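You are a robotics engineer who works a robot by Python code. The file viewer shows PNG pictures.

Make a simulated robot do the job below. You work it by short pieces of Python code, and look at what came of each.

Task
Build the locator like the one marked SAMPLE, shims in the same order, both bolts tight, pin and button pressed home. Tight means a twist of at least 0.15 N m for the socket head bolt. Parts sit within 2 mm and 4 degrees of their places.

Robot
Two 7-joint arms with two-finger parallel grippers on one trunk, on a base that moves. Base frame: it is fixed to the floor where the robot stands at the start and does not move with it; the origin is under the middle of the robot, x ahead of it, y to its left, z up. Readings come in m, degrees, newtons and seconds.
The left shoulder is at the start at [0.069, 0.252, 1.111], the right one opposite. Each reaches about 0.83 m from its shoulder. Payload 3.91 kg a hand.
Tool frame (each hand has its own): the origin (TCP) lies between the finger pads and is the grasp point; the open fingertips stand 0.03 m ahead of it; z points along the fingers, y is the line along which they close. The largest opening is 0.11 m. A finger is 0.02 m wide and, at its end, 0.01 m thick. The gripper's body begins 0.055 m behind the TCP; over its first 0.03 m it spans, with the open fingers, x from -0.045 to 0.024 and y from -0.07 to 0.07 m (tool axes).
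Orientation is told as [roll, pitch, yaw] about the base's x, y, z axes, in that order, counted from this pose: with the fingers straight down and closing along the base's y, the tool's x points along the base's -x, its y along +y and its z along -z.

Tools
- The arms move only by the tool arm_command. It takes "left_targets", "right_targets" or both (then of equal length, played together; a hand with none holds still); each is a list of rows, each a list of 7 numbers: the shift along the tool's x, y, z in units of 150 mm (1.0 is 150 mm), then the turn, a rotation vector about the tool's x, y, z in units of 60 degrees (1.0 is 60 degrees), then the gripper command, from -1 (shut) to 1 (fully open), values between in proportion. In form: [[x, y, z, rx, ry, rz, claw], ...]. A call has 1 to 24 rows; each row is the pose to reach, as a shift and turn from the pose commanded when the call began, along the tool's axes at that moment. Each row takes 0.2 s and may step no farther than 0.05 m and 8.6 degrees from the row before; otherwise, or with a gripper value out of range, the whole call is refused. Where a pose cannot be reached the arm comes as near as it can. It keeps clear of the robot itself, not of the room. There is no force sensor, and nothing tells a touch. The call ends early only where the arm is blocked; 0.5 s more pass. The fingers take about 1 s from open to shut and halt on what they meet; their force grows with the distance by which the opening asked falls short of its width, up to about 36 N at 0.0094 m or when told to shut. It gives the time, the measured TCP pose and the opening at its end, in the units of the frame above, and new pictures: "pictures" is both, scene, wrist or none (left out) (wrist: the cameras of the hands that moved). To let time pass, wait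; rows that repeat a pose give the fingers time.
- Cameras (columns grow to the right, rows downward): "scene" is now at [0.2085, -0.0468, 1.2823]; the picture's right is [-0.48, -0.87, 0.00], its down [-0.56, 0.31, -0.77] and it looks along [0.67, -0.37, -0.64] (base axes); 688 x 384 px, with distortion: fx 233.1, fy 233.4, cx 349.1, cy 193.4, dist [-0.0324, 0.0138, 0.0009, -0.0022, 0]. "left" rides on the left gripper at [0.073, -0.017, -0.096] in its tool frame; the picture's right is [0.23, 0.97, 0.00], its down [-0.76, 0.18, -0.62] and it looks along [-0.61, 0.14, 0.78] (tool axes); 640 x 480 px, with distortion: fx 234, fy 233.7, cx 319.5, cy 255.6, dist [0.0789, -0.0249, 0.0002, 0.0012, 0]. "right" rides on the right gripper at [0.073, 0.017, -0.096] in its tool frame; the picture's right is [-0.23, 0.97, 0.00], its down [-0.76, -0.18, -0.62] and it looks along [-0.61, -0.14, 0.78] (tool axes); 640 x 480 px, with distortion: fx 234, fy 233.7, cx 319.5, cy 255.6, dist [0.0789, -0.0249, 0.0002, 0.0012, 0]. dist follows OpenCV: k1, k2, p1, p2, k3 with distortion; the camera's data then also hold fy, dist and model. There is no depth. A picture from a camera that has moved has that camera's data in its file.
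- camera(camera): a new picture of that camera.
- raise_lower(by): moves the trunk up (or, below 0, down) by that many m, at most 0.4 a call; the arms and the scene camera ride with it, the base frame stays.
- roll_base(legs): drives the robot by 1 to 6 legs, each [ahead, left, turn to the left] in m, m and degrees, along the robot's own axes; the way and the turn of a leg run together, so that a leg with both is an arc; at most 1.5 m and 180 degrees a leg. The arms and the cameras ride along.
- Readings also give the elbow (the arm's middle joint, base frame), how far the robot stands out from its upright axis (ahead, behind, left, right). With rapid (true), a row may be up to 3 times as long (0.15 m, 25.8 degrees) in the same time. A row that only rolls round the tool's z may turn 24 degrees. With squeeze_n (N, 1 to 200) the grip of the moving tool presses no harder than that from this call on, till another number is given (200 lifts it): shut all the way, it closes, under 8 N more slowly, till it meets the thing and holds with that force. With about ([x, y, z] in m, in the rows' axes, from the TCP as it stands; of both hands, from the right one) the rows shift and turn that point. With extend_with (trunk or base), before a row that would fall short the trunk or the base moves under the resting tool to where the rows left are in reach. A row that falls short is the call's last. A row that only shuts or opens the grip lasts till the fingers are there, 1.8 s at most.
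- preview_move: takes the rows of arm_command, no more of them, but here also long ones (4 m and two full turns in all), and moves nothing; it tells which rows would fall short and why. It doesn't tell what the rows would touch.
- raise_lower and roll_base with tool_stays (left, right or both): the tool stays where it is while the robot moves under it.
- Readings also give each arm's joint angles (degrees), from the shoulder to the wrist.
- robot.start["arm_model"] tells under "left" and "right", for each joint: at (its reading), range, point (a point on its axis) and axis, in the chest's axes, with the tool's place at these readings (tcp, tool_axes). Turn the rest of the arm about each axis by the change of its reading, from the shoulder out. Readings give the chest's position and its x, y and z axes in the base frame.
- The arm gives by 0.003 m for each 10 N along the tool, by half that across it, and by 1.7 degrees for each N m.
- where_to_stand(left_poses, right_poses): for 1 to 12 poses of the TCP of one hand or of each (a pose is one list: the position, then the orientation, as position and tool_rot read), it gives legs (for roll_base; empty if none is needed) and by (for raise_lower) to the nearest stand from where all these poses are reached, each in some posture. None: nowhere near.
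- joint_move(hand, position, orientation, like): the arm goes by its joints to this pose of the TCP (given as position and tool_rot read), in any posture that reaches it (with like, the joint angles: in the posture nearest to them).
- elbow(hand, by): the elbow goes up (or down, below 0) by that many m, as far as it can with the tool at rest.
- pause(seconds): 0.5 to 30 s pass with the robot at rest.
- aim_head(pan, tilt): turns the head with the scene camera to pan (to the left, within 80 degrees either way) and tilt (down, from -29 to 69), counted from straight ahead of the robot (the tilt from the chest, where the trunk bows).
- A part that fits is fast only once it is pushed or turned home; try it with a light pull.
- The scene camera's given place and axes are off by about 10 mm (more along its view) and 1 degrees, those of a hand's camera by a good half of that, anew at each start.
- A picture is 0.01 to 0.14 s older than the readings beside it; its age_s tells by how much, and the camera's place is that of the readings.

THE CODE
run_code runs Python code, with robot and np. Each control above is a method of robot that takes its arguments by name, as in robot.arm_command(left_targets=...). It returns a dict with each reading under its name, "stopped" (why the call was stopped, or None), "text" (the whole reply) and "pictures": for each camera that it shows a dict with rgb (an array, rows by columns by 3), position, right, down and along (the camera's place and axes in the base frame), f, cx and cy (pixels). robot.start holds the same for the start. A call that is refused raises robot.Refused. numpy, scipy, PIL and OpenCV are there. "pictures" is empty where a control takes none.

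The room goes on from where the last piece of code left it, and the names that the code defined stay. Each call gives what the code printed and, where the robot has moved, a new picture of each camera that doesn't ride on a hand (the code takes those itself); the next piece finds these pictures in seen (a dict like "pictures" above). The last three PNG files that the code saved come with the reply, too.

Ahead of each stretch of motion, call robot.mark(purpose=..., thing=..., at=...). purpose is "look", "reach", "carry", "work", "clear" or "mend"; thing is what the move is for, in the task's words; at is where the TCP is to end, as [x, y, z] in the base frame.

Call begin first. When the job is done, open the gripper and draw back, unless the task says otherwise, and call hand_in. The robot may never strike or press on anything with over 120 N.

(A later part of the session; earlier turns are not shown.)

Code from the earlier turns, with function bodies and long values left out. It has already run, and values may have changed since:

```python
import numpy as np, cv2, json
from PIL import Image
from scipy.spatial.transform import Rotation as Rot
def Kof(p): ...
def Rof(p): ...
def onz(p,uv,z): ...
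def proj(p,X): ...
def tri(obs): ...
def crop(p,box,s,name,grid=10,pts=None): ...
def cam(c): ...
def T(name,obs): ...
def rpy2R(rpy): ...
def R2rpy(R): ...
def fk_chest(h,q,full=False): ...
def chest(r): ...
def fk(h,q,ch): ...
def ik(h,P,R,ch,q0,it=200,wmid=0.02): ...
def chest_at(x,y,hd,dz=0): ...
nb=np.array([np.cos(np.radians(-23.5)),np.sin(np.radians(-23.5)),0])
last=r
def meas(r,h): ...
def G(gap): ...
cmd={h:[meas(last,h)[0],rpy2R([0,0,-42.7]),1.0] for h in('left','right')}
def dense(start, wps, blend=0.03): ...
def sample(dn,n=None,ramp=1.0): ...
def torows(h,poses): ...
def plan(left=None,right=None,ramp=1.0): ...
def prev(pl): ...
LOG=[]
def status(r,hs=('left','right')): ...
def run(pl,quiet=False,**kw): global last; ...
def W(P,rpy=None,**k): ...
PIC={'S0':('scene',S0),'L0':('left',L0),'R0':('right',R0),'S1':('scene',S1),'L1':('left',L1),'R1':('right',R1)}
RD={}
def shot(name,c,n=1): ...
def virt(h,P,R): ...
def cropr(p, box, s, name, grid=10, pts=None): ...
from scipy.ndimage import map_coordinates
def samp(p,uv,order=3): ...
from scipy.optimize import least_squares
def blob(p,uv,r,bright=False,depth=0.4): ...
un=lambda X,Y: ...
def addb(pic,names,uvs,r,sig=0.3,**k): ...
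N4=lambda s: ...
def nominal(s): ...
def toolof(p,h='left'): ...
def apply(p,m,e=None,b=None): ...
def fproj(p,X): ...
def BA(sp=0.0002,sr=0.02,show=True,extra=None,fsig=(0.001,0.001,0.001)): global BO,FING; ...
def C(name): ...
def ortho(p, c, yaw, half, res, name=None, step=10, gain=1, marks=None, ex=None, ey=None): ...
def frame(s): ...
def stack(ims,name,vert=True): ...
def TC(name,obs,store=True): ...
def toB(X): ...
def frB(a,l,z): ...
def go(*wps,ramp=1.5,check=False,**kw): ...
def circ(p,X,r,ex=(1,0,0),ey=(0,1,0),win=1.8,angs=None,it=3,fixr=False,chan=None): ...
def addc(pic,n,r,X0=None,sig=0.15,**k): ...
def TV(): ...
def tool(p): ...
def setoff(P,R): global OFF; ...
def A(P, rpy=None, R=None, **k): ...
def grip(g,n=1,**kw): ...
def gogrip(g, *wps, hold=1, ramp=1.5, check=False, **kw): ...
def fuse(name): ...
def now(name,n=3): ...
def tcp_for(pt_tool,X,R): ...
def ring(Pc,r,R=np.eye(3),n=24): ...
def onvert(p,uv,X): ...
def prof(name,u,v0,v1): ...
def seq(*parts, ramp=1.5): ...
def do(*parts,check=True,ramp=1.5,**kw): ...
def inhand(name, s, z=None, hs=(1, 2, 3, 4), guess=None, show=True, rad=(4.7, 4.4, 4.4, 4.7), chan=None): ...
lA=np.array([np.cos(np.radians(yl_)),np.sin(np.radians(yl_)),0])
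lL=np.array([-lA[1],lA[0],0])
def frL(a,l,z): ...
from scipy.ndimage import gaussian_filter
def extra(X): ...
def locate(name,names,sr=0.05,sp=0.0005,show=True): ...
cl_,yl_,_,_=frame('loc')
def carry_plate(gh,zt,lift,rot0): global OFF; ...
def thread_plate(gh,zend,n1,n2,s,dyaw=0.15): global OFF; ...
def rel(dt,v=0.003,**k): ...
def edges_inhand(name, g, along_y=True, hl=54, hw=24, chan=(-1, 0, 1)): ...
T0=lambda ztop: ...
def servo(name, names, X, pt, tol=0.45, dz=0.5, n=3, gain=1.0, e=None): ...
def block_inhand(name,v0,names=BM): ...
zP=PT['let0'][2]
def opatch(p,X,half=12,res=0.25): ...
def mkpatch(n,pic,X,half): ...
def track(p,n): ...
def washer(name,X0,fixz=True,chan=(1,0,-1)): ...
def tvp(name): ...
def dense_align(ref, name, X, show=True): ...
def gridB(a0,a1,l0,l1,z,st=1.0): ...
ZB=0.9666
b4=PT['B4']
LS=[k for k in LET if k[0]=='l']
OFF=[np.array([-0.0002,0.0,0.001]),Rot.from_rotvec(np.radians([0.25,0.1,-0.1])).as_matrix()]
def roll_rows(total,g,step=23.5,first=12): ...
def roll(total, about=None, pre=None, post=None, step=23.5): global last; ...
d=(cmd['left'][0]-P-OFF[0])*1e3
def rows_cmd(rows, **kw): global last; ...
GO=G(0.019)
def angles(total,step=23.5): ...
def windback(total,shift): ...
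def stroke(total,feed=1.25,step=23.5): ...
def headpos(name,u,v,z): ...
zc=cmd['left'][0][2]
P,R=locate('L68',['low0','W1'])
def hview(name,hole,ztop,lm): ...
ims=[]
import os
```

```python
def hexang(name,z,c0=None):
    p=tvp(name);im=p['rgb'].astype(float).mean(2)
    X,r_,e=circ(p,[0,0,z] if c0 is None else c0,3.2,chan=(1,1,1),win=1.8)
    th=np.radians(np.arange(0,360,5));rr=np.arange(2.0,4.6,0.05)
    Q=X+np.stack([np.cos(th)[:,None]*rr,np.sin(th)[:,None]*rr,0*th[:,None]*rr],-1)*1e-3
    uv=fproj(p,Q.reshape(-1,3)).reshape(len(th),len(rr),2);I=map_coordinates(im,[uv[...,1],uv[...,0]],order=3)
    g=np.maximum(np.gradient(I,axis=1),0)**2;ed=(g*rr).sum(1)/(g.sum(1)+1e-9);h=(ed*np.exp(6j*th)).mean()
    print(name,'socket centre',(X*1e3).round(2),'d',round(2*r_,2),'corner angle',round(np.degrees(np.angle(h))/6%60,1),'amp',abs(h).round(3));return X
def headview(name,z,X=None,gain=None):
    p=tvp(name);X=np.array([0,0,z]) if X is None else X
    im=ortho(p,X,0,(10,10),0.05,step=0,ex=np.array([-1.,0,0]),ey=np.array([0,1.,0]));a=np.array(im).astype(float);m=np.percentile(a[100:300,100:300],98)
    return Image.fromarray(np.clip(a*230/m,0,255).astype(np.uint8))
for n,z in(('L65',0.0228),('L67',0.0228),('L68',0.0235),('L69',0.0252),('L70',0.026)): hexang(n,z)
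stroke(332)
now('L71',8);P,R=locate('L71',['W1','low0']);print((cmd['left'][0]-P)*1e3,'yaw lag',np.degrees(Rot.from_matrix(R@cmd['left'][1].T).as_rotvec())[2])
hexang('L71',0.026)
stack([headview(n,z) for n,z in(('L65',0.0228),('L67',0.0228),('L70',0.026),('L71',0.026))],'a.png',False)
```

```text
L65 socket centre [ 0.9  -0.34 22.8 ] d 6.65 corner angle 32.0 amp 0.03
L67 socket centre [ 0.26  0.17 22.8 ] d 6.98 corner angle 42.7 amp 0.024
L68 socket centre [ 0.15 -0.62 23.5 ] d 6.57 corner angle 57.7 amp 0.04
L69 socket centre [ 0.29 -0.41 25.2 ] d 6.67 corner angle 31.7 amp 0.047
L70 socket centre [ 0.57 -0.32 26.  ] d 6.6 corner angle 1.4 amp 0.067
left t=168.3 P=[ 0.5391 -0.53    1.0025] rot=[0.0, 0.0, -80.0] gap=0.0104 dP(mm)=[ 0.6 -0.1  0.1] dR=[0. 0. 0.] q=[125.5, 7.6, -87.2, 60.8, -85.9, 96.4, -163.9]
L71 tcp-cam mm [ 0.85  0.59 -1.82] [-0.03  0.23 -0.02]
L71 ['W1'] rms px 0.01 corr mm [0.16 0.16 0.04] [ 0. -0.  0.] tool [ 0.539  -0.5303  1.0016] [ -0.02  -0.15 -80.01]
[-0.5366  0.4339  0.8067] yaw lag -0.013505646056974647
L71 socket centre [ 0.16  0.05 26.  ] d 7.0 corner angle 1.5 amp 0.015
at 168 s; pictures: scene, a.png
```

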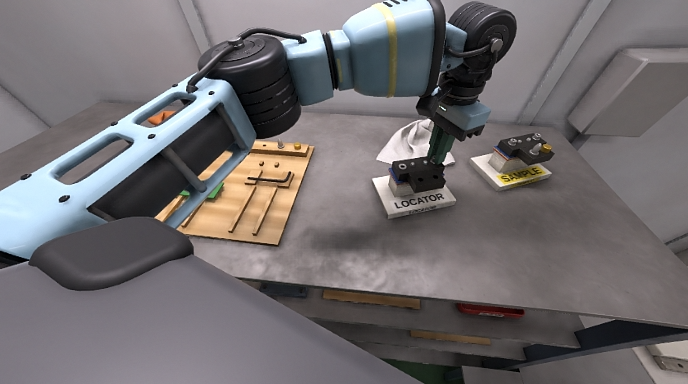

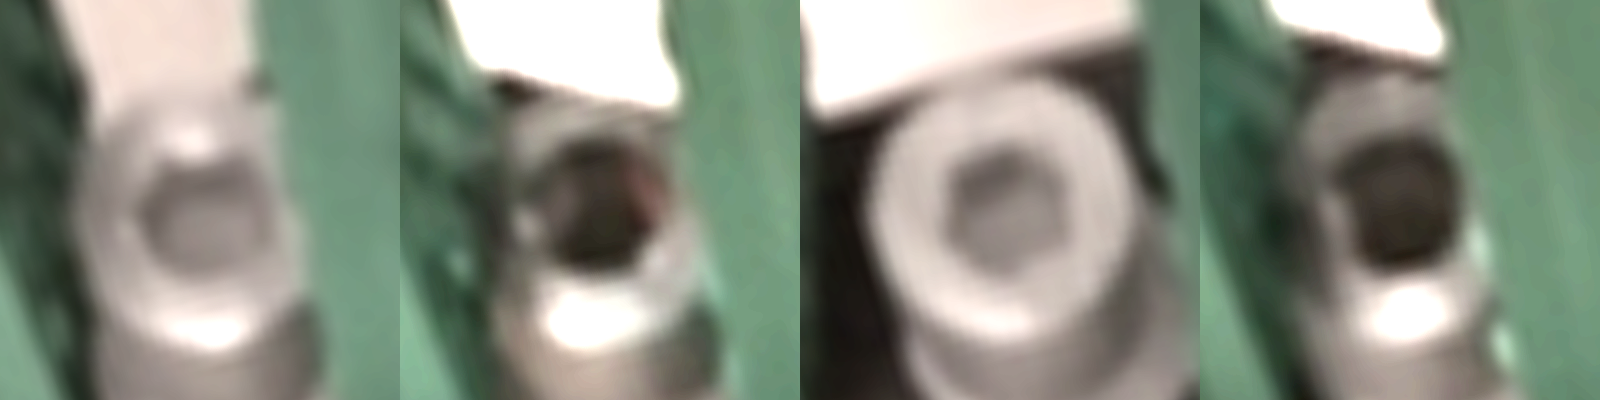

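```python
windback(332,(0,0,-1.15))
im=hview('L72',b4,0.9762,['low0','W1']);hexang('L72',0.027)
stack([im,headview('L72',0.027)],'a.png',False);os.remove('t.png')
```

```text
left t=172.4 P=[ 0.5398 -0.5291  1.0019] rot=[0.4, 0.0, -107.8] gap=0.0194 dP(mm)=[ 1.3  0.8 -1.7] dR=[-0.12 -0.38  0.2 ] q=[134.4, 6.9, -103.7, 61.1, -71.0, 87.4, 166.8]
L72 tcp-cam mm [1.74 0.76 0.46] [-0.09 -0.03  0.01]
hole in tool [ 0.02 -0.63 36.39] cmd-actual [-0.36 -0.18  0.6 ]
L72 socket centre [-0.49  0.05 27.  ] d 6.41 corner angle 30.9 amp 0.076
at 172 s; pictures: scene, a.png
```

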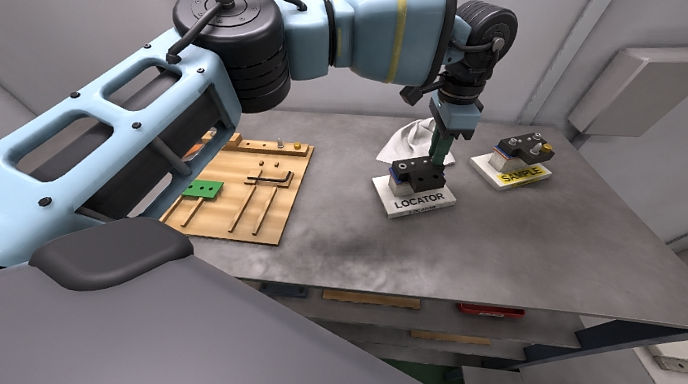

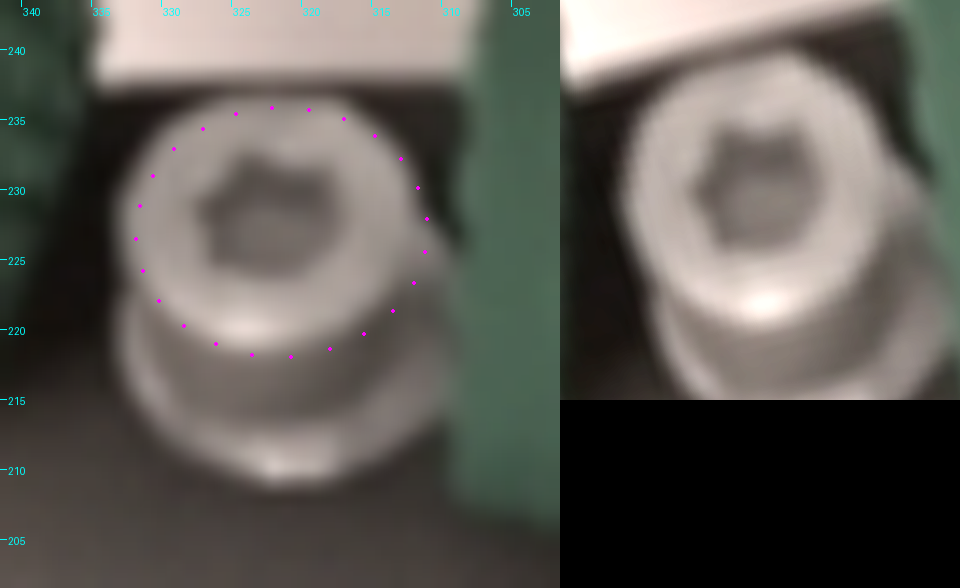

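```python
def lagnow(name):
    now(name,6);P,R=tool(C(name));y=np.degrees(Rot.from_matrix(R@cmd['left'][1].T).as_rotvec())[2]
    print(name,'yaw lag',round(y,2),'-> N m',round(y/1.7,2),'dz',round((P-cmd['left'][0])[2]*1e3,2),'q7',last['left_joint angles'][6]);return y
def turn(total,close=False,feed=1.25,step=23.5):
    return rows_cmd(([(0,0,0.3,0,-1)] if close else [])+[(0,0,(0.3 if close else 0)+feed*a/360,a,-1) for a in angles(total,step)])
ims=[]
for k in range(4):
    turn(83,close=(k==0),feed=0.8)
    y=lagnow('L73_%d'%k);hexang('L73_%d'%k,0.026);ims.append(headview('L73_%d'%k,0.026))
    if y>0.35: break
stack(ims,'a.png',False)
```

```text
left t=174.3 P=[ 0.5397 -0.5289  1.0017] rot=[0.2, -0.2, 168.8] gap=0.0119 dP(mm)=[ 1.2  1.  -1.4] dR=[-0.16  0.23 -0.2 ] q=[130.9, 7.6, -97.2, 60.9, -76.5, 90.9, 84.1]
L73_0 tcp-cam mm [ 1.71 -1.37 -1.17] [-0.01  0.02 -0.12]
L73_0 yaw lag -0.28 -> N m -0.16 dz -1.99 q7 84.1
L73_0 socket centre [-0.24  0.17 26.  ] d 6.93 corner angle 50.7 amp 0.013
left t=175.6 P=[ 0.5398 -0.5286  1.0016] rot=[-0.1, 0.2, 86.4] gap=0.0109 dP(mm)=[ 1.3  1.3 -1.3] dR=[-0.21 -0.09  0.4 ] q=[129.6, 7.9, -94.2, 61.4, -79.4, 92.5, 2.3]
L73_1 tcp-cam mm [-1.65  0.21  0.11] [ 0.08 -0.1  -0.08]
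L73_1 yaw lag 0.35 -> N m 0.21 dz -1.26 q7 2.3
L73_1 socket centre [ 0.59 -0.04 26.  ] d 7.41 corner angle 49.7 amp 0.041
at 176 s; pictures: scene, a.png
```

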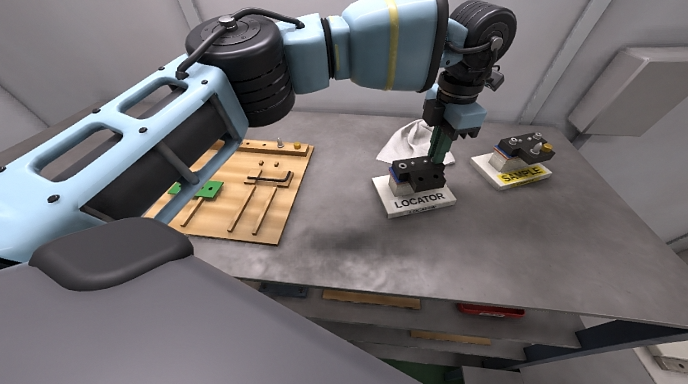

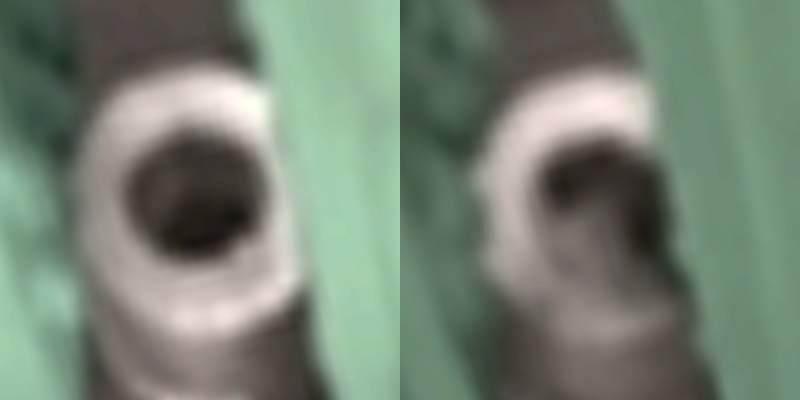

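```python
def relrot(a,b,boxes):
    # small rigid motion of the hand between two pictures, from the static surroundings (depth from a rough model)
    pa=C(a);g=lambda n:(lambda L:gaussian_filter(L,1.0)-gaussian_filter(L,6))(np.log(PIC[n][1]['rgb'].astype(float).mean(2)+20))
    Ia,Ib=g(a),g(b);gy,gx=np.gradient(Ia);m=np.zeros(Ia.shape,bool)
    for x0,y0,x1,y1 in boxes: m[y0:y1,x0:x1]=True
    mag=np.hypot(gx,gy);vv,uu=np.nonzero(m&(mag>np.percentile(mag[m],85)))
    n=cv2.undistortPoints(np.stack([uu,vv],1).astype(float)[:,None],Kof(pa),pa['dist'])[:,0];D=np.c_[n,np.ones(len(n))]@Rof(pa).T;o=pa['position']
    def hit(z): return o+D*((z-o[2])/np.minimum(D[:,2],-0.05))[:,None]
    X=hit(0.882);ab=lambda X:((X-cl_)@lA*1e3,(X-cl_)@lL*1e3)
    for z,f in((zP,lambda a,l:(abs(l)<80)&(a>-62)&(a<52)),(0.9465,lambda a,l:(abs(l)<56)&(abs(a)<26)),(ZB,lambda a,l:((abs(l)<52)&(abs(a)<22))|((abs(l)<32)&(a>-62)&(a<0)))):
        Y=hit(z);k=f(*ab(Y));X[k]=Y[k]
    ok=(D[:,2]<-0.3)&(X@nb>0.47);X=X[ok];ref=Ia[vv,uu][ok];p0=dict(pa);Pt,_=tool(pa)
    def f(e):
        Rm=Rot.from_rotvec(e[3:]).as_matrix();Xm=(X-Pt-e[:3])@Rm+Pt;u=fproj(p0,Xm);return (map_coordinates(Ib,u.T[::-1],order=1,mode='nearest')-ref)/0.02
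    s=least_squares(f,np.zeros(6),x_scale=1e-3,loss='soft_l1');print(a,'->',b,'shift mm',(s.x[:3]*1e3).round(2),'turn deg',np.degrees(s.x[3:]).round(3),len(X));return s.x
SIDES=[(5,5,635,195),(5,195,265,270),(400,195,635,300)]
print(last['left_joint angles']);grip(GO);y=lagnow('L74')
e=relrot('L73_1','L74',SIDES)
hexang('L74',0.026);stack([headview('L74',0.026),Image.fromarray(PIC['L74'][1]['rgb']).rotate(180)],'a.png',False)
```

```text
[129.6, 7.9, -94.2, 61.4, -79.4, 92.5, 2.3]
left t=176.1 P=[ 0.5399 -0.5286  1.0016] rot=[0.0, 0.2, 86.4] gap=0.0194 dP(mm)=[ 1.4  1.3 -1.3] dR=[-0.2   0.01  0.4 ] q=[129.6, 7.9, -94.2, 61.4, -79.4, 92.5, 2.2]
L74 tcp-cam mm [-1.54  0.2   0.21] [-0.02 -0.1  -0.14]
L74 yaw lag 0.31 -> N m 0.18 dz -1.21 q7 2.2
L73_1 -> L74 shift mm [ 0.16  0.05 -0.01] turn deg [-0.005 -0.008 -0.101] 18676
L74 socket centre [ 0.61  0.21 26.  ] d 6.9 corner angle 51.6 amp 0.052
at 176 s; pictures: scene, a.png
```

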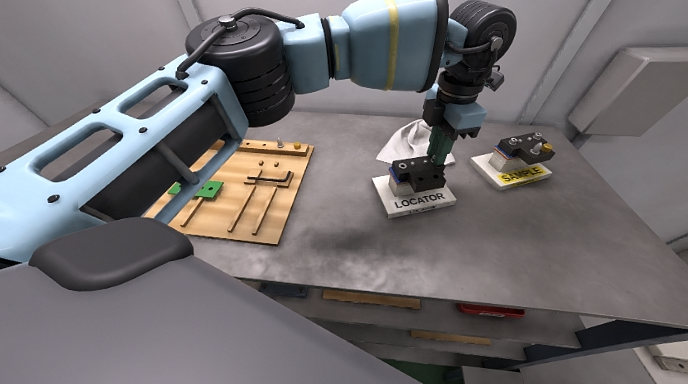

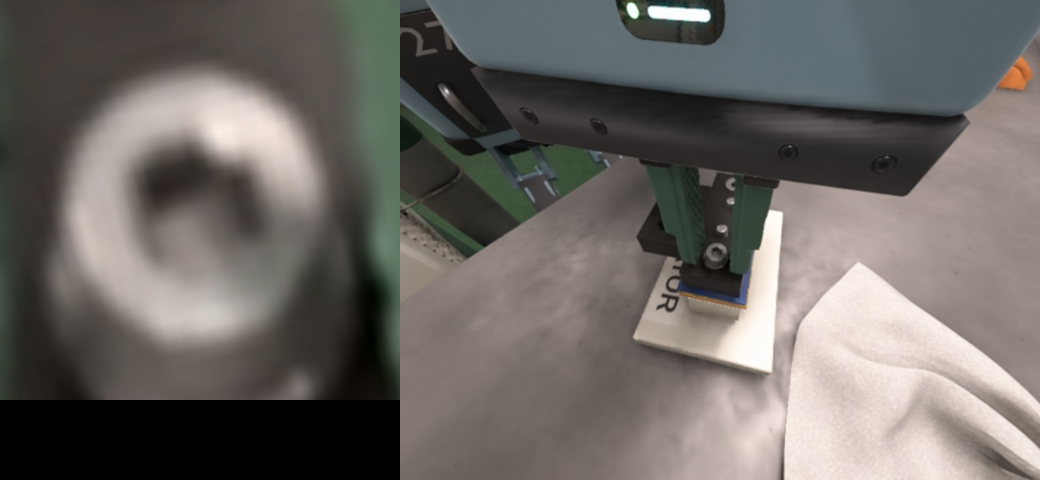

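```python
def yawof(R): return R2rpy(R)[2]
P,R=locate('L74',LS+['W1']);t=(R.T@(b4-P))*1e3;print(t,yawof(cmd['left'][1]))
a0=yawof(cmd['left'][1])-125;dz=(P[2]-0.9995)*1e3
rows_cmd([(0.2*f,0.1*f,dz*f,a0*f,GO) for f in(0.1,0.3,0.5,0.7,0.9,1.0)])
y=lagnow('L75');P,R=locate('L75',LS+['W1']);print((R.T@(b4-P))*1e3);hexang('L75',0.0235)
rows_cmd([(0,0,0,0,-1)]+[(0,0,0,a,-1) for a in (4,12,24,36,48,60,69,73,75)])
y=lagnow('L76');hexang('L76',0.0235)
grip(GO);y=lagnow('L77');e=relrot('L76','L77',SIDES);hexang('L77',0.0235)
stack([headview(n,0.0235) for n in('L75','L76','L77')],'a.png',False)
```

```text
L74 ['let6', 'low4', 'low5', 'low6'] rms px 0.05 corr mm [-1.17  0.28  0.29] [ 0.01  0.02 -0.  ] tool [ 0.5387 -0.5291  1.002 ] [ 0.01  0.25 86.3 ]
[ 0.3434  0.2618 35.4195] 86.00000000000004
left t=177.6 P=[ 0.5387 -0.5298  1.001 ] rot=[0.0, 0.4, 125.0] gap=0.0194 dP(mm)=[0.3 0.3 0.6] dR=[-0.33 -0.23  0.  ] q=[130.1, 7.7, -95.6, 61.3, -78.4, 91.6, 40.8]
L75 tcp-cam mm [-0.57 -0.16 -1.69] [0.13 0.06 0.07]
L75 yaw lag 0.05 -> N m 0.03 dz -0.25 q7 40.8
L75 ['W1'] rms px 0.01 corr mm [ 0.06 -0.12 -0.14] [-0.01 -0.   -0.  ] tool [ 0.5389 -0.5302  1.    ] [  0.08   0.36 125.05]
[-0.9936 -0.0815 33.4072]
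L75 socket centre [-0.5 -0.5 23.5] d 6.97 corner angle 16.4 amp 0.007
left t=180.2 P=[ 0.5385 -0.5296  1.0005] rot=[0.0, 0.0, 50.2] gap=0.0121 dP(mm)=[0.1 0.5 0.1] dR=[0.  0.  0.2] q=[128.0, 7.7, -91.7, 61.0, -81.8, 93.9, -33.7]
L76 tcp-cam mm [-2.08  0.59 -1.27] [-0.05 -0.04  0.03]
L76 yaw lag 0.22 -> N m 0.13 dz -0.54 q7 -33.7
L76 socket centre [-0.4   0.06 23.5 ] d 6.93 corner angle 20.3 amp 0.011
left t=180.7 P=[ 0.5376 -0.5305  0.9992] rot=[0.0, 0.0, 50.2] gap=0.019 dP(mm)=[-0.8 -0.4 -1.2] dR=[0.  0.  0.2] q=[127.9, 7.7, -91.8, 61.1, -81.9, 93.8, -33.7]
L77 tcp-cam mm [ 0.7  -0.34 -1.66] [-0.05 -0.03 -0.1 ]
L77 yaw lag 0.13 -> N m 0.08 dz -2.03 q7 -33.7
L76 -> L77 shift mm [ 0.12  0.13 -1.41] turn deg [ 0.017  0.027 -0.113] 19765
L77 socket centre [-1.18  0.25 23.5 ] d 7.03 corner angle 40.4 amp 0.021
at 181 s; pictures: scene, a.png
```

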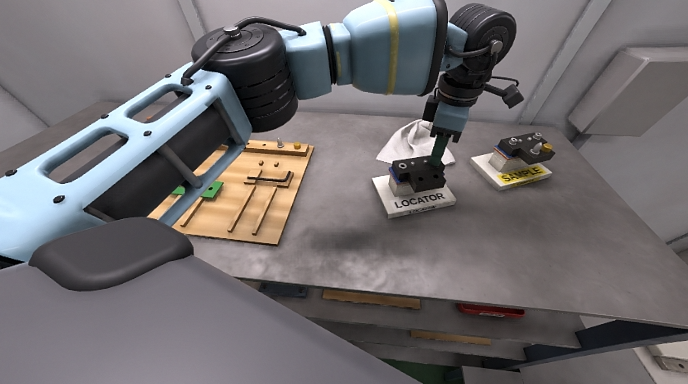

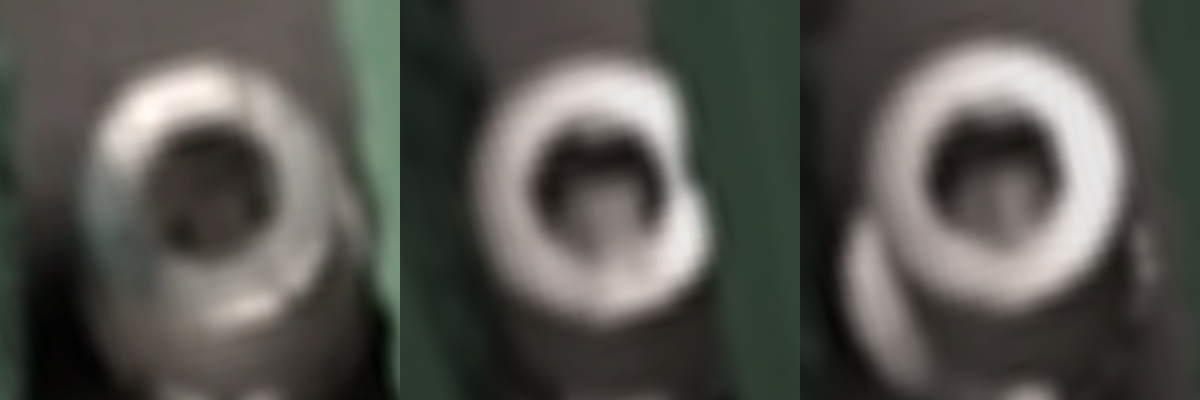

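```python
for n in('L72','L74','L75','L77'): locate(n,LS+['W1','T1','T2'])
ims=[]
for n in('L74','L75','L77'):
    p=dict(C(n));p['rgb']=np.clip(p['rgb'].astype(float)*1.5,0,255).astype(np.uint8)
    cropr(p,(300,205,345,250),12,'t.png',grid=5,pts=np.vstack([fproj(p,ring([b4[0],b4[1],0.9762],0.0065)),fproj(p,ring([b4[0],b4[1],0.9682],0.008))]));ims.append(Image.open('t.png').copy())
stack(ims,'a.png',False);os.remove('t.png')
cropr(PIC['L77'][1],(220,120,450,310),5.5,'b.png')
S77=shot('S77','scene',10);crop(S77,(385,145,455,200),17,'c.png',grid=5)
```

```text
L72 ['let0', 'let1', 'low0', 'low1', 'W1'] rms px 0.12 corr mm [-0.22  0.23  1.63] [-0.06  0.06  0.04] tool [ 0.5389 -0.5297  1.0038] [   0.3    -0.06 -107.75]
L74 ['let6', 'low4', 'low5', 'low6'] rms px 0.05 corr mm [-1.17  0.28  0.29] [ 0.01  0.02 -0.  ] tool [ 0.5387 -0.5291  1.002 ] [ 0.01  0.25 86.3 ]
L75 ['W1'] rms px 0.01 corr mm [ 0.06 -0.12 -0.14] [-0.01 -0.   -0.  ] tool [ 0.5389 -0.5302  1.    ] [  0.08   0.36 125.05]
L77 ['let4', 'let5', 'let6', 'low4', 'low5', 'low6'] rms px 0.05 corr mm [0.6  0.22 0.06] [ 0.01 -0.01 -0.02] tool [ 0.5383 -0.5299  0.9984] [-0.04  0.01 50.11]
at 181 s; pictures: a.png, b.png, c.png
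```

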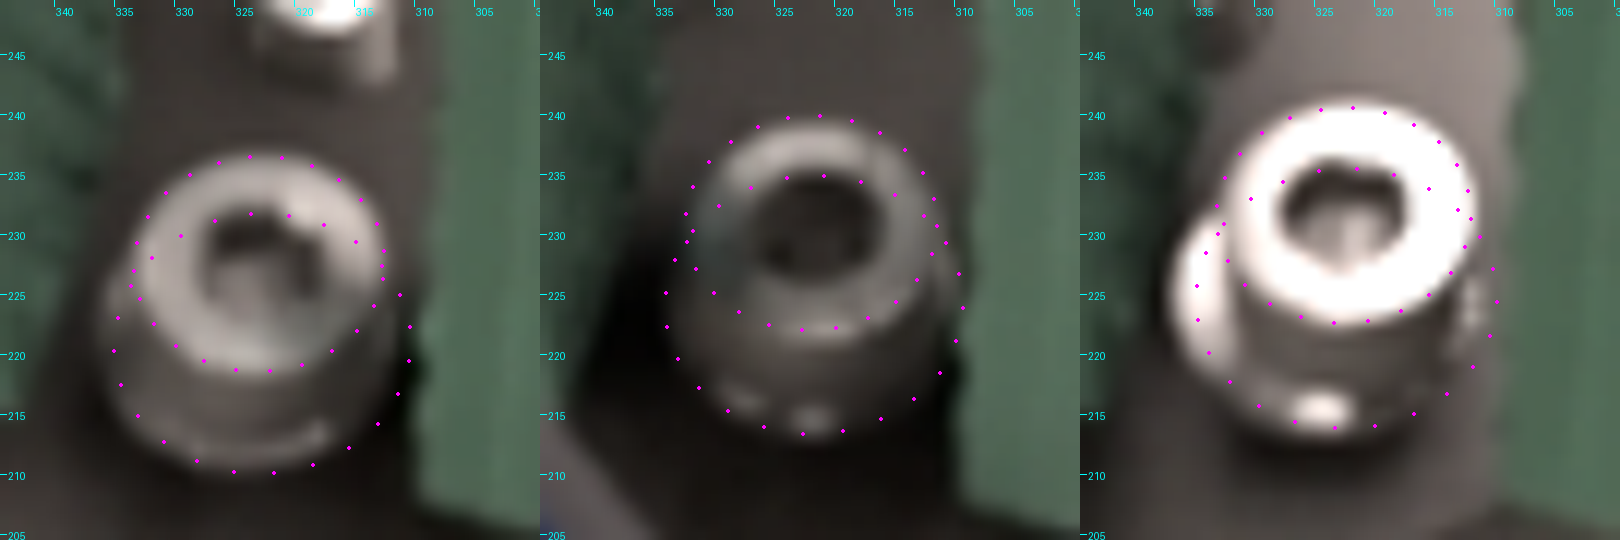

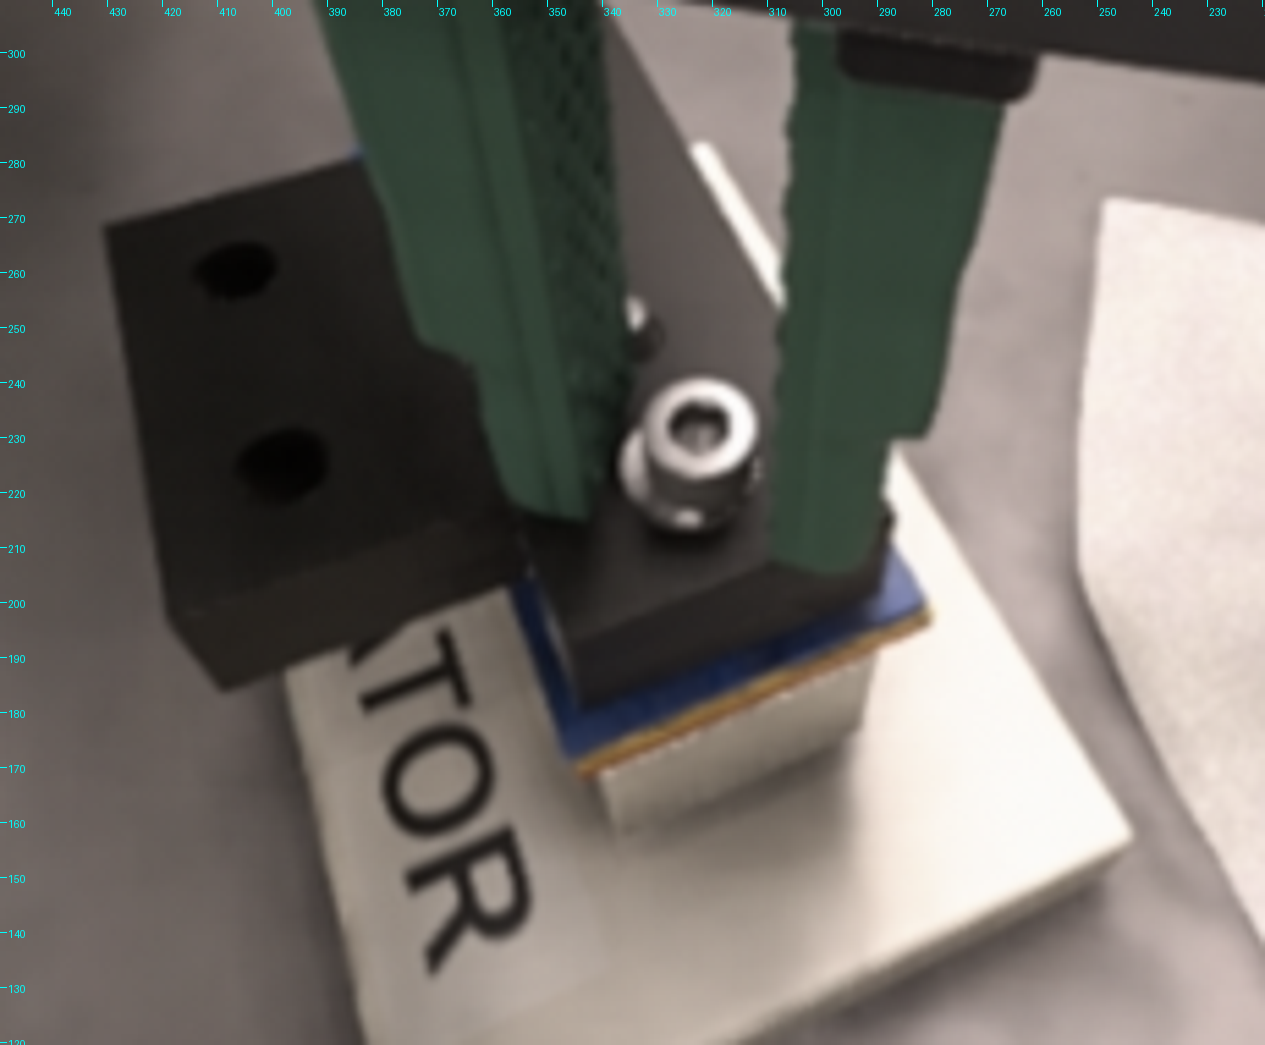

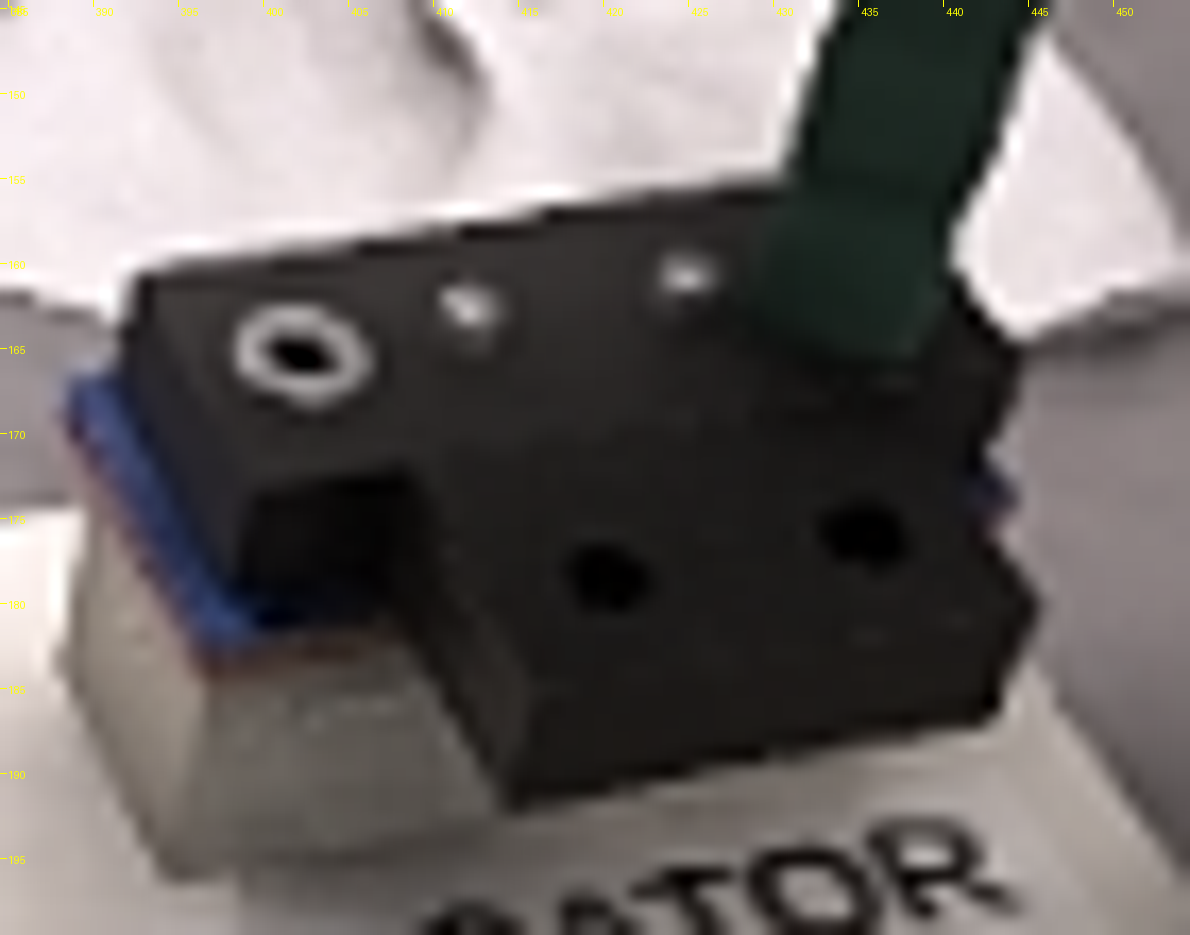

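```python
rows_cmd([(-0.4*f,0,-3.0*f,-75*f,GO) for f in(0.08,0.25,0.5,0.75,0.92,1.0)]+[(-0.4,0,-3.0,-75,-1)])
y=lagnow('L78');c78=last['chest axes'][0][2]
rows_cmd([(0,0,z,0,-1) for z in(2,5,8,10,10.5)])
y=lagnow('L79');e=relrot('L78','L79',SIDES);print('push N',(10.5+e[2]*1e3)/0.3,c78,last['chest axes'][0][2])
stack([headview(n,0.0255) for n in('L78','L79')],'a.png',False)
```

```text
left t=182.8 P=[ 0.5382 -0.5285  1.0024] rot=[0.0, 0.0, 125.4] gap=0.0114 dP(mm)=[-0.5  1.3 -1. ] dR=[0.  0.  0.4] q=[130.5, 7.5, -95.8, 60.8, -77.9, 92.0, 40.9]
L78 tcp-cam mm [-1.91 -0.3  -1.12] [-0.05 -0.   -0.03]
L78 yaw lag 0.38 -> N m 0.22 dz -1.56 q7 40.9
left t=184.0 P=[ 0.5381 -0.5283  1.0023] rot=[0.0, 0.3, 125.5] gap=0.0114 dP(mm)=[-0.6  1.5  9.4] dR=[-0.24 -0.17  0.5 ] q=[130.3, 7.6, -95.7, 60.8, -78.1, 91.7, 40.9]
L79 tcp-cam mm [-1.93 -0.51  0.03] [ 0.18 -0.03 -0.06]
L79 yaw lag 0.46 -> N m 0.27 dz 9.41 q7 40.9
L78 -> L79 shift mm [-0.04  0.16 -0.02] turn deg [-0.359 -0.089  0.105] 24184
push N 34.942871768518636 -0.4832 -0.4817
at 184 s; pictures: scene, a.png
```

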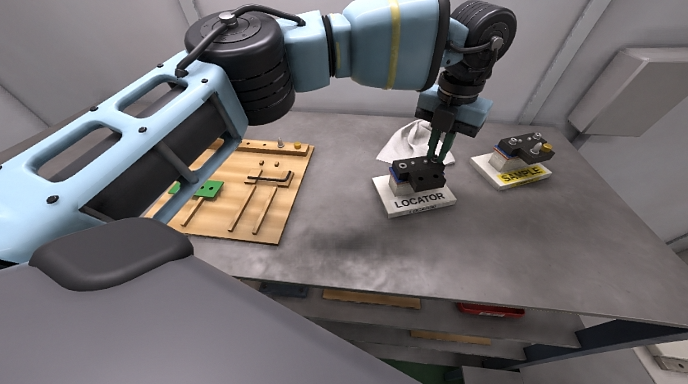

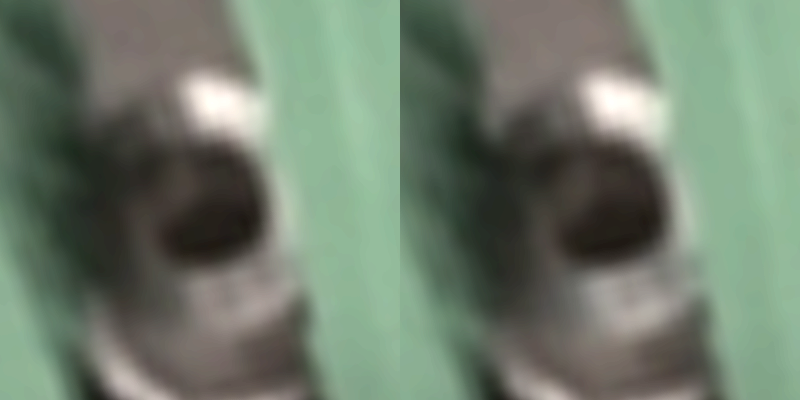

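```python
for k in range(66,80):
    n=f'L{k}'
    if n in RD:
        r=RD[n];print(n,r['time'],np.round(r['left_position'],4),r['left_tool_rot'],r['left_finger_gap'],r['left_joint angles'][6])
print([k for k in PIC if k.startswith('L')][-16:])
print(SIDES)
for c,r in LOG[-14:]:
    print(r['time'],np.round(c['left'][0],4),R2rpy(c['left'][1]).round(1),round(c['left'][2],2),'|',r['left_position'],r['left_tool_rot'],r['left_finger_gap'])
Image.fromarray(PIC['L79'][1]['rgb']).rotate(180).resize((1280,960),Image.BICUBIC).save('a.png')
```

```text
L66 140.2 [ 0.5372 -0.5307  1.0041] [0.3, -0.1, -120.0] 0.0121 154.2
L67 143.6 [ 0.5387 -0.5287  1.0026] [0.0, -0.2, -80.0] 0.0121 -163.7
L68 147.7 [ 0.5389 -0.5301  1.0042] [0.1, -0.1, -107.6] 0.019 166.6
L69 155.9 [ 0.5375 -0.5303  1.004 ] [0.2, -0.1, -107.8] 0.0196 166.5
L70 164.3 [ 0.5391 -0.5304  1.0043] [0.3, 0.1, -107.6] 0.0194 166.7
L71 168.3 [ 0.5391 -0.53    1.0025] [0.0, 0.0, -80.0] 0.0104 -163.9
L72 172.4 [ 0.5398 -0.5291  1.0019] [0.4, 0.0, -107.8] 0.0194 166.8
L74 176.1 [ 0.5399 -0.5286  1.0016] [0.0, 0.2, 86.4] 0.0194 2.2
L75 177.6 [ 0.5387 -0.5298  1.001 ] [0.0, 0.4, 125.0] 0.0194 40.8
L76 180.2 [ 0.5385 -0.5296  1.0005] [0.0, 0.0, 50.2] 0.0121 -33.7
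L77 180.7 [ 0.5376 -0.5305  0.9992] [0.0, 0.0, 50.2] 0.019 -33.7
L78 182.8 [ 0.5382 -0.5285  1.0024] [0.0, 0.0, 125.4] 0.0114 40.9
L79 184.0 [ 0.5381 -0.5283  1.0023] [0.0, 0.3, 125.5] 0.0114 40.9
['L65', 'L66', 'L67', 'L68', 'L69', 'L70', 'L71', 'L72', 'L73_0', 'L73_1', 'L74', 'L75', 'L76', 'L77', 'L78', 'L79']
[(5, 5, 635, 195), (5, 195, 265, 270), (400, 195, 635, 300)]
151.7 [ 0.5385 -0.5299  1.0024] [  0.   0. -80.] -1 | [0.5377, -0.53, 1.0016] [0.0, -0.1, -79.8] 0.0115
155.9 [ 0.5385 -0.5299  1.0036] [   0.    0. -108.] -0.65 | [0.5375, -0.5303, 1.004] [0.2, -0.1, -107.8] 0.0196
160.0 [ 0.5385 -0.5299  1.0024] [  0.   0. -80.] -1 | [0.5377, -0.5297, 1.0022] [0.0, 0.0, -80.1] 0.0121
164.3 [ 0.5385 -0.5299  1.0036] [   0.    0. -108.] -0.65 | [0.5391, -0.5304, 1.0043] [0.3, 0.1, -107.6] 0.0194
168.3 [ 0.5385 -0.5299  1.0024] [  0.   0. -80.] -1 | [0.5391, -0.53, 1.0025] [0.0, 0.0, -80.0] 0.0104
172.4 [ 0.5385 -0.5299  1.0036] [   0.    0. -108.] -0.65 | [0.5398, -0.5291, 1.0019] [0.4, 0.0, -107.8] 0.0194
174.3 [ 0.5385 -0.5299  1.0031] [  0.   0. 169.] -1 | [0.5397, -0.5289, 1.0017] [0.2, -0.2, 168.8] 0.0119
175.6 [ 0.5385 -0.5299  1.0029] [ 0.  0. 86.] -1 | [0.5398, -0.5286, 1.0016] [-0.1, 0.2, 86.4] 0.0109
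176.1 [ 0.5385 -0.5299  1.0029] [ 0.  0. 86.] -0.65 | [0.5399, -0.5286, 1.0016] [0.0, 0.2, 86.4] 0.0194
177.6 [ 0.5384 -0.5301  1.0004] [  0.   0. 125.] -0.65 | [0.5387, -0.5298, 1.001] [0.0, 0.4, 125.0] 0.0194
180.2 [ 0.5384 -0.5301  1.0004] [ 0.  0. 50.] -1 | [0.5385, -0.5296, 1.0005] [0.0, 0.0, 50.2] 0.0121
180.7 [ 0.5384 -0.5301  1.0004] [ 0.  0. 50.] -0.65 | [0.5376, -0.5305, 0.9992] [0.0, 0.0, 50.2] 0.019
182.8 [ 0.5387 -0.5298  1.0034] [  0.   0. 125.] -1 | [0.5382, -0.5285, 1.0024] [0.0, 0.0, 125.4] 0.0114
184.0 [ 0.5387 -0.5298  0.9929] [  0.   0. 125.] -1 | [0.5381, -0.5283, 1.0023] [0.0, 0.3, 125.5] 0.0114
at 184 s; pictures: a.png
```

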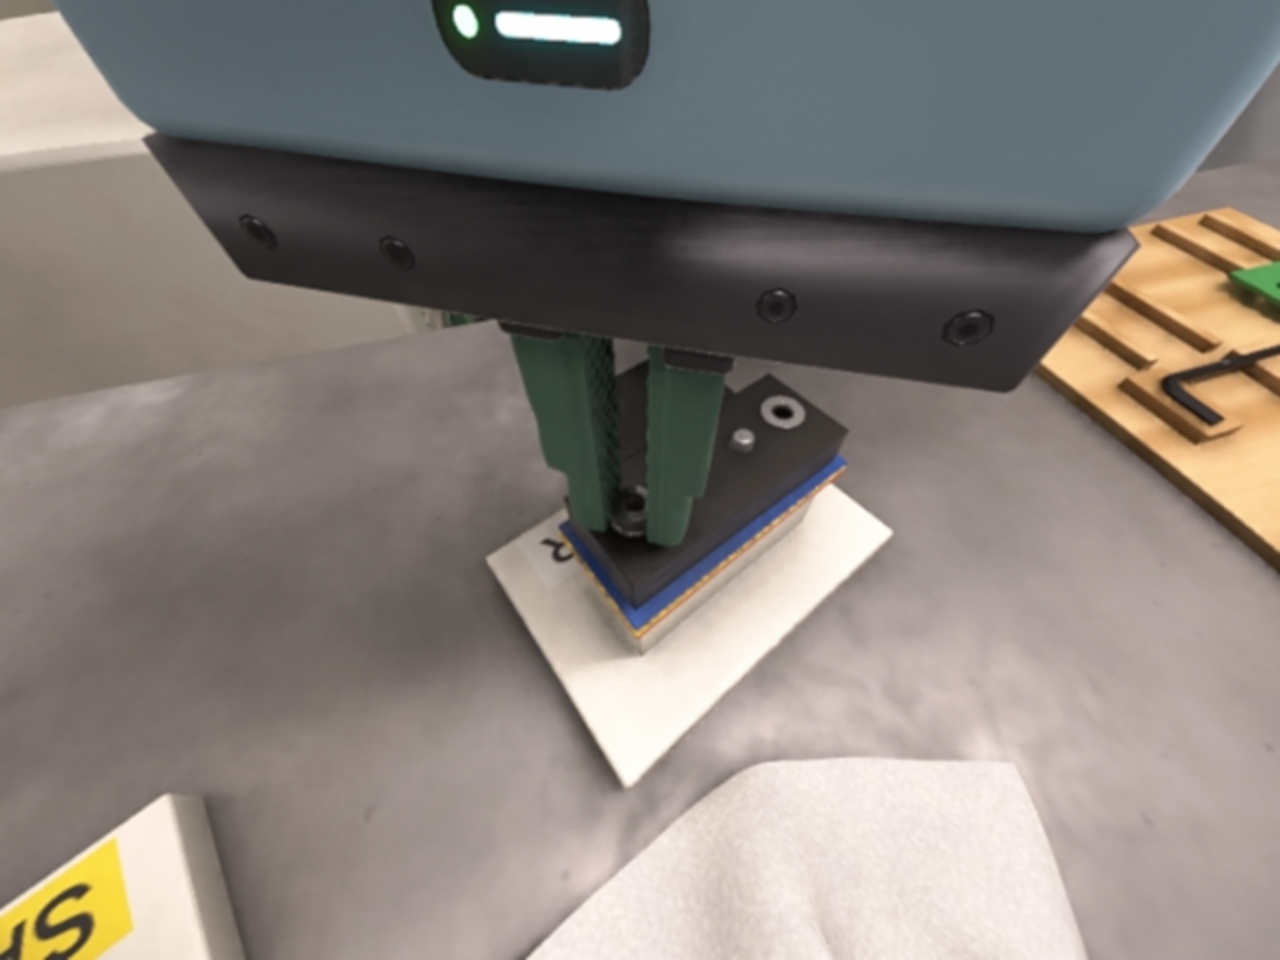

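```python
relrot('L76','L77',SIDES)
ims=[]
for n,z in(('L72',0.0268),('L74',0.026),('L75',0.0238),('L77',0.0238),('L78',0.0265),('L79',0.026)):
    ims.append(headview(n,z))
stack([Image.fromarray(np.hstack([np.array(i) for i in ims[:3]])),Image.fromarray(np.hstack([np.array(i) for i in ims[3:]]))],'a.png')
```

```text
L76 -> L77 shift mm [ 0.12  0.13 -1.41] turn deg [ 0.017  0.027 -0.113] 19765
at 184 s; pictures: a.png
```

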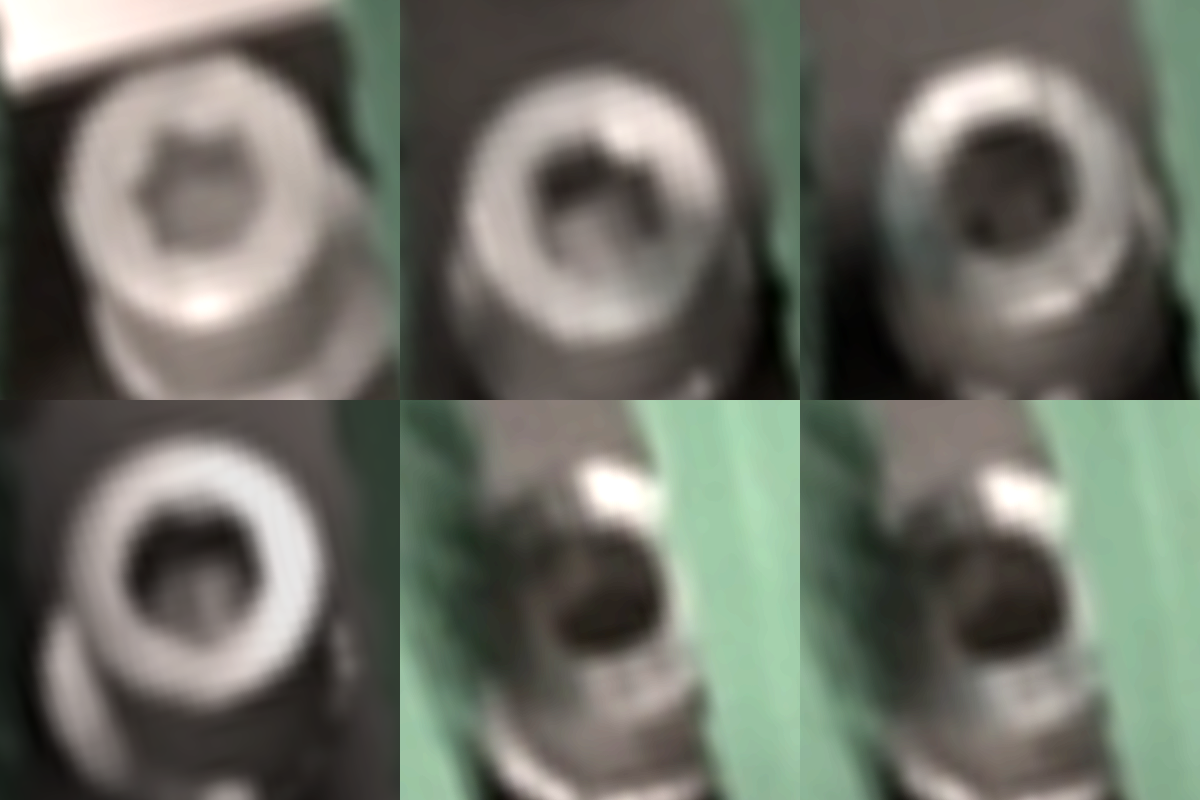

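```python
robot.mark(purpose='work',thing='right socket head bolt (measure its twist)',at=[0.5385,-0.5298,1.0024])
rows_cmd([(0,0,z,0,-1) for z in (-3,-7,-10,-10.5)])
now('L80',6)
rows_cmd([(0,0,0,a,-1) for a in (0.25,0.5,0.7,0.85,0.95,1.0)])
now('L81',6)
relrot('L80','L81',SIDES)
rows_cmd([(0,0,0,a,-1) for a in (0.25,0.5,0.7,0.85,0.95,1.0)])
now('L82',6)
relrot('L81','L82',SIDES);relrot('L80','L82',SIDES)
```

```text
left t=184.9 P=[ 0.5381 -0.5285  1.0023] rot=[0.0, 0.1, 125.4] gap=0.0114 dP(mm)=[-0.6  1.3 -1.1] dR=[-0.08 -0.06  0.4 ] q=[130.5, 7.6, -95.7, 61.0, -78.0, 91.9, 41.1]
L80 tcp-cam mm [-1.19  0.7  -0.66] [ 0.11  0.1  -0.05]
left t=186.3 P=[ 0.5381 -0.5285  1.0023] rot=[0.1, 0.0, 124.7] gap=0.0114 dP(mm)=[-0.6  1.3 -1.1] dR=[-0.06  0.08  0.7 ] q=[130.4, 7.6, -95.6, 61.0, -78.0, 91.9, 40.3]
L81 tcp-cam mm [-0.94 -0.69  0.18] [-0.04 -0.11 -0.06]
L80 -> L81 shift mm [0.01 0.05 0.04] turn deg [-0.036  0.003 -0.776] 24172
left t=187.6 P=[ 0.5381 -0.5285  1.0023] rot=[0.2, 0.1, 123.5] gap=0.0114 dP(mm)=[-0.6  1.3 -1.1] dR=[-0.19  0.11  0.5 ] q=[130.4, 7.6, -95.6, 61.0, -78.1, 92.0, 39.1]
L82 tcp-cam mm [-1.09 -0.29  0.14] [-0.19  0.05  0.01]
L81 -> L82 shift mm [0.   0.02 0.06] turn deg [-0.01   0.008 -1.192] 24167
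L80 -> L82 shift mm [-0.01  0.09  0.09] turn deg [-0.051  0.003 -1.967] 24172
at 188 s; pictures: scene
```

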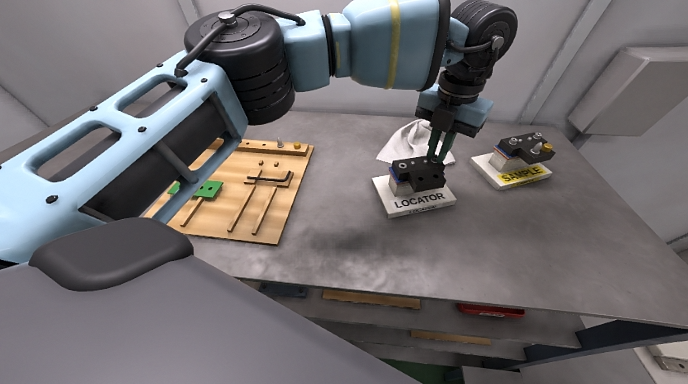

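```python
robot.mark(purpose='clear',thing='right socket head bolt',at=[0.5385,-0.5298,1.0024])
grip(GO)
now('L83',8)
relrot('L82','L83',SIDES)
for n in('L75','L83'):
    P,R=locate(n,LS+['W1','T1','T2'])
    print(n,'head top in tool',(R.T@(np.array([b4[0],b4[1],0.9762])-P)*1e3).round(2))
def wv(n,z=0.9762,c=None):
    c=b4 if c is None else c
    im=ortho(C(n),[c[0],c[1],z],125,(9,9),0.03,step=0);a=np.array(im).astype(float);m=np.percentile(a[150:450,150:450],98)
    return Image.fromarray(np.clip(255*(a/m)**0.7*0.92,0,255).astype(np.uint8))
stack([wv('L75'),wv('L83')],'a.png',vert=False)
```

```text
left t=188.2 P=[ 0.5381 -0.5285  1.0024] rot=[0.0, 0.2, 123.0] gap=0.0195 dP(mm)=[-0.6  1.3 -1. ] dR=[-0.17 -0.11  0.  ] q=[130.4, 7.6, -95.5, 61.0, -78.1, 92.0, 38.7]
L83 tcp-cam mm [-2.24 -0.5   0.77] [0.08 0.16 0.02]
L82 -> L83 shift mm [-0.03 -0.01  0.12] turn deg [-0.013  0.    -0.443] 24147
L75 ['W1'] rms px 0.01 corr mm [ 0.06 -0.12 -0.14] [-0.01 -0.   -0.  ] tool [ 0.5389 -0.5302  1.    ] [  0.08   0.36 125.05]
L75 head top in tool [-0.93 -0.07 23.81]
L83 ['W1'] rms px 0.02 corr mm [ 0.31 -0.24 -0.39] [-0.01 -0.01 -0.  ] tool [ 0.5388 -0.5298  1.0024] [  0.05   0.11 123.01]
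L83 head top in tool [-0.49  0.14 26.17]
at 188 s; pictures: scene, a.png
```

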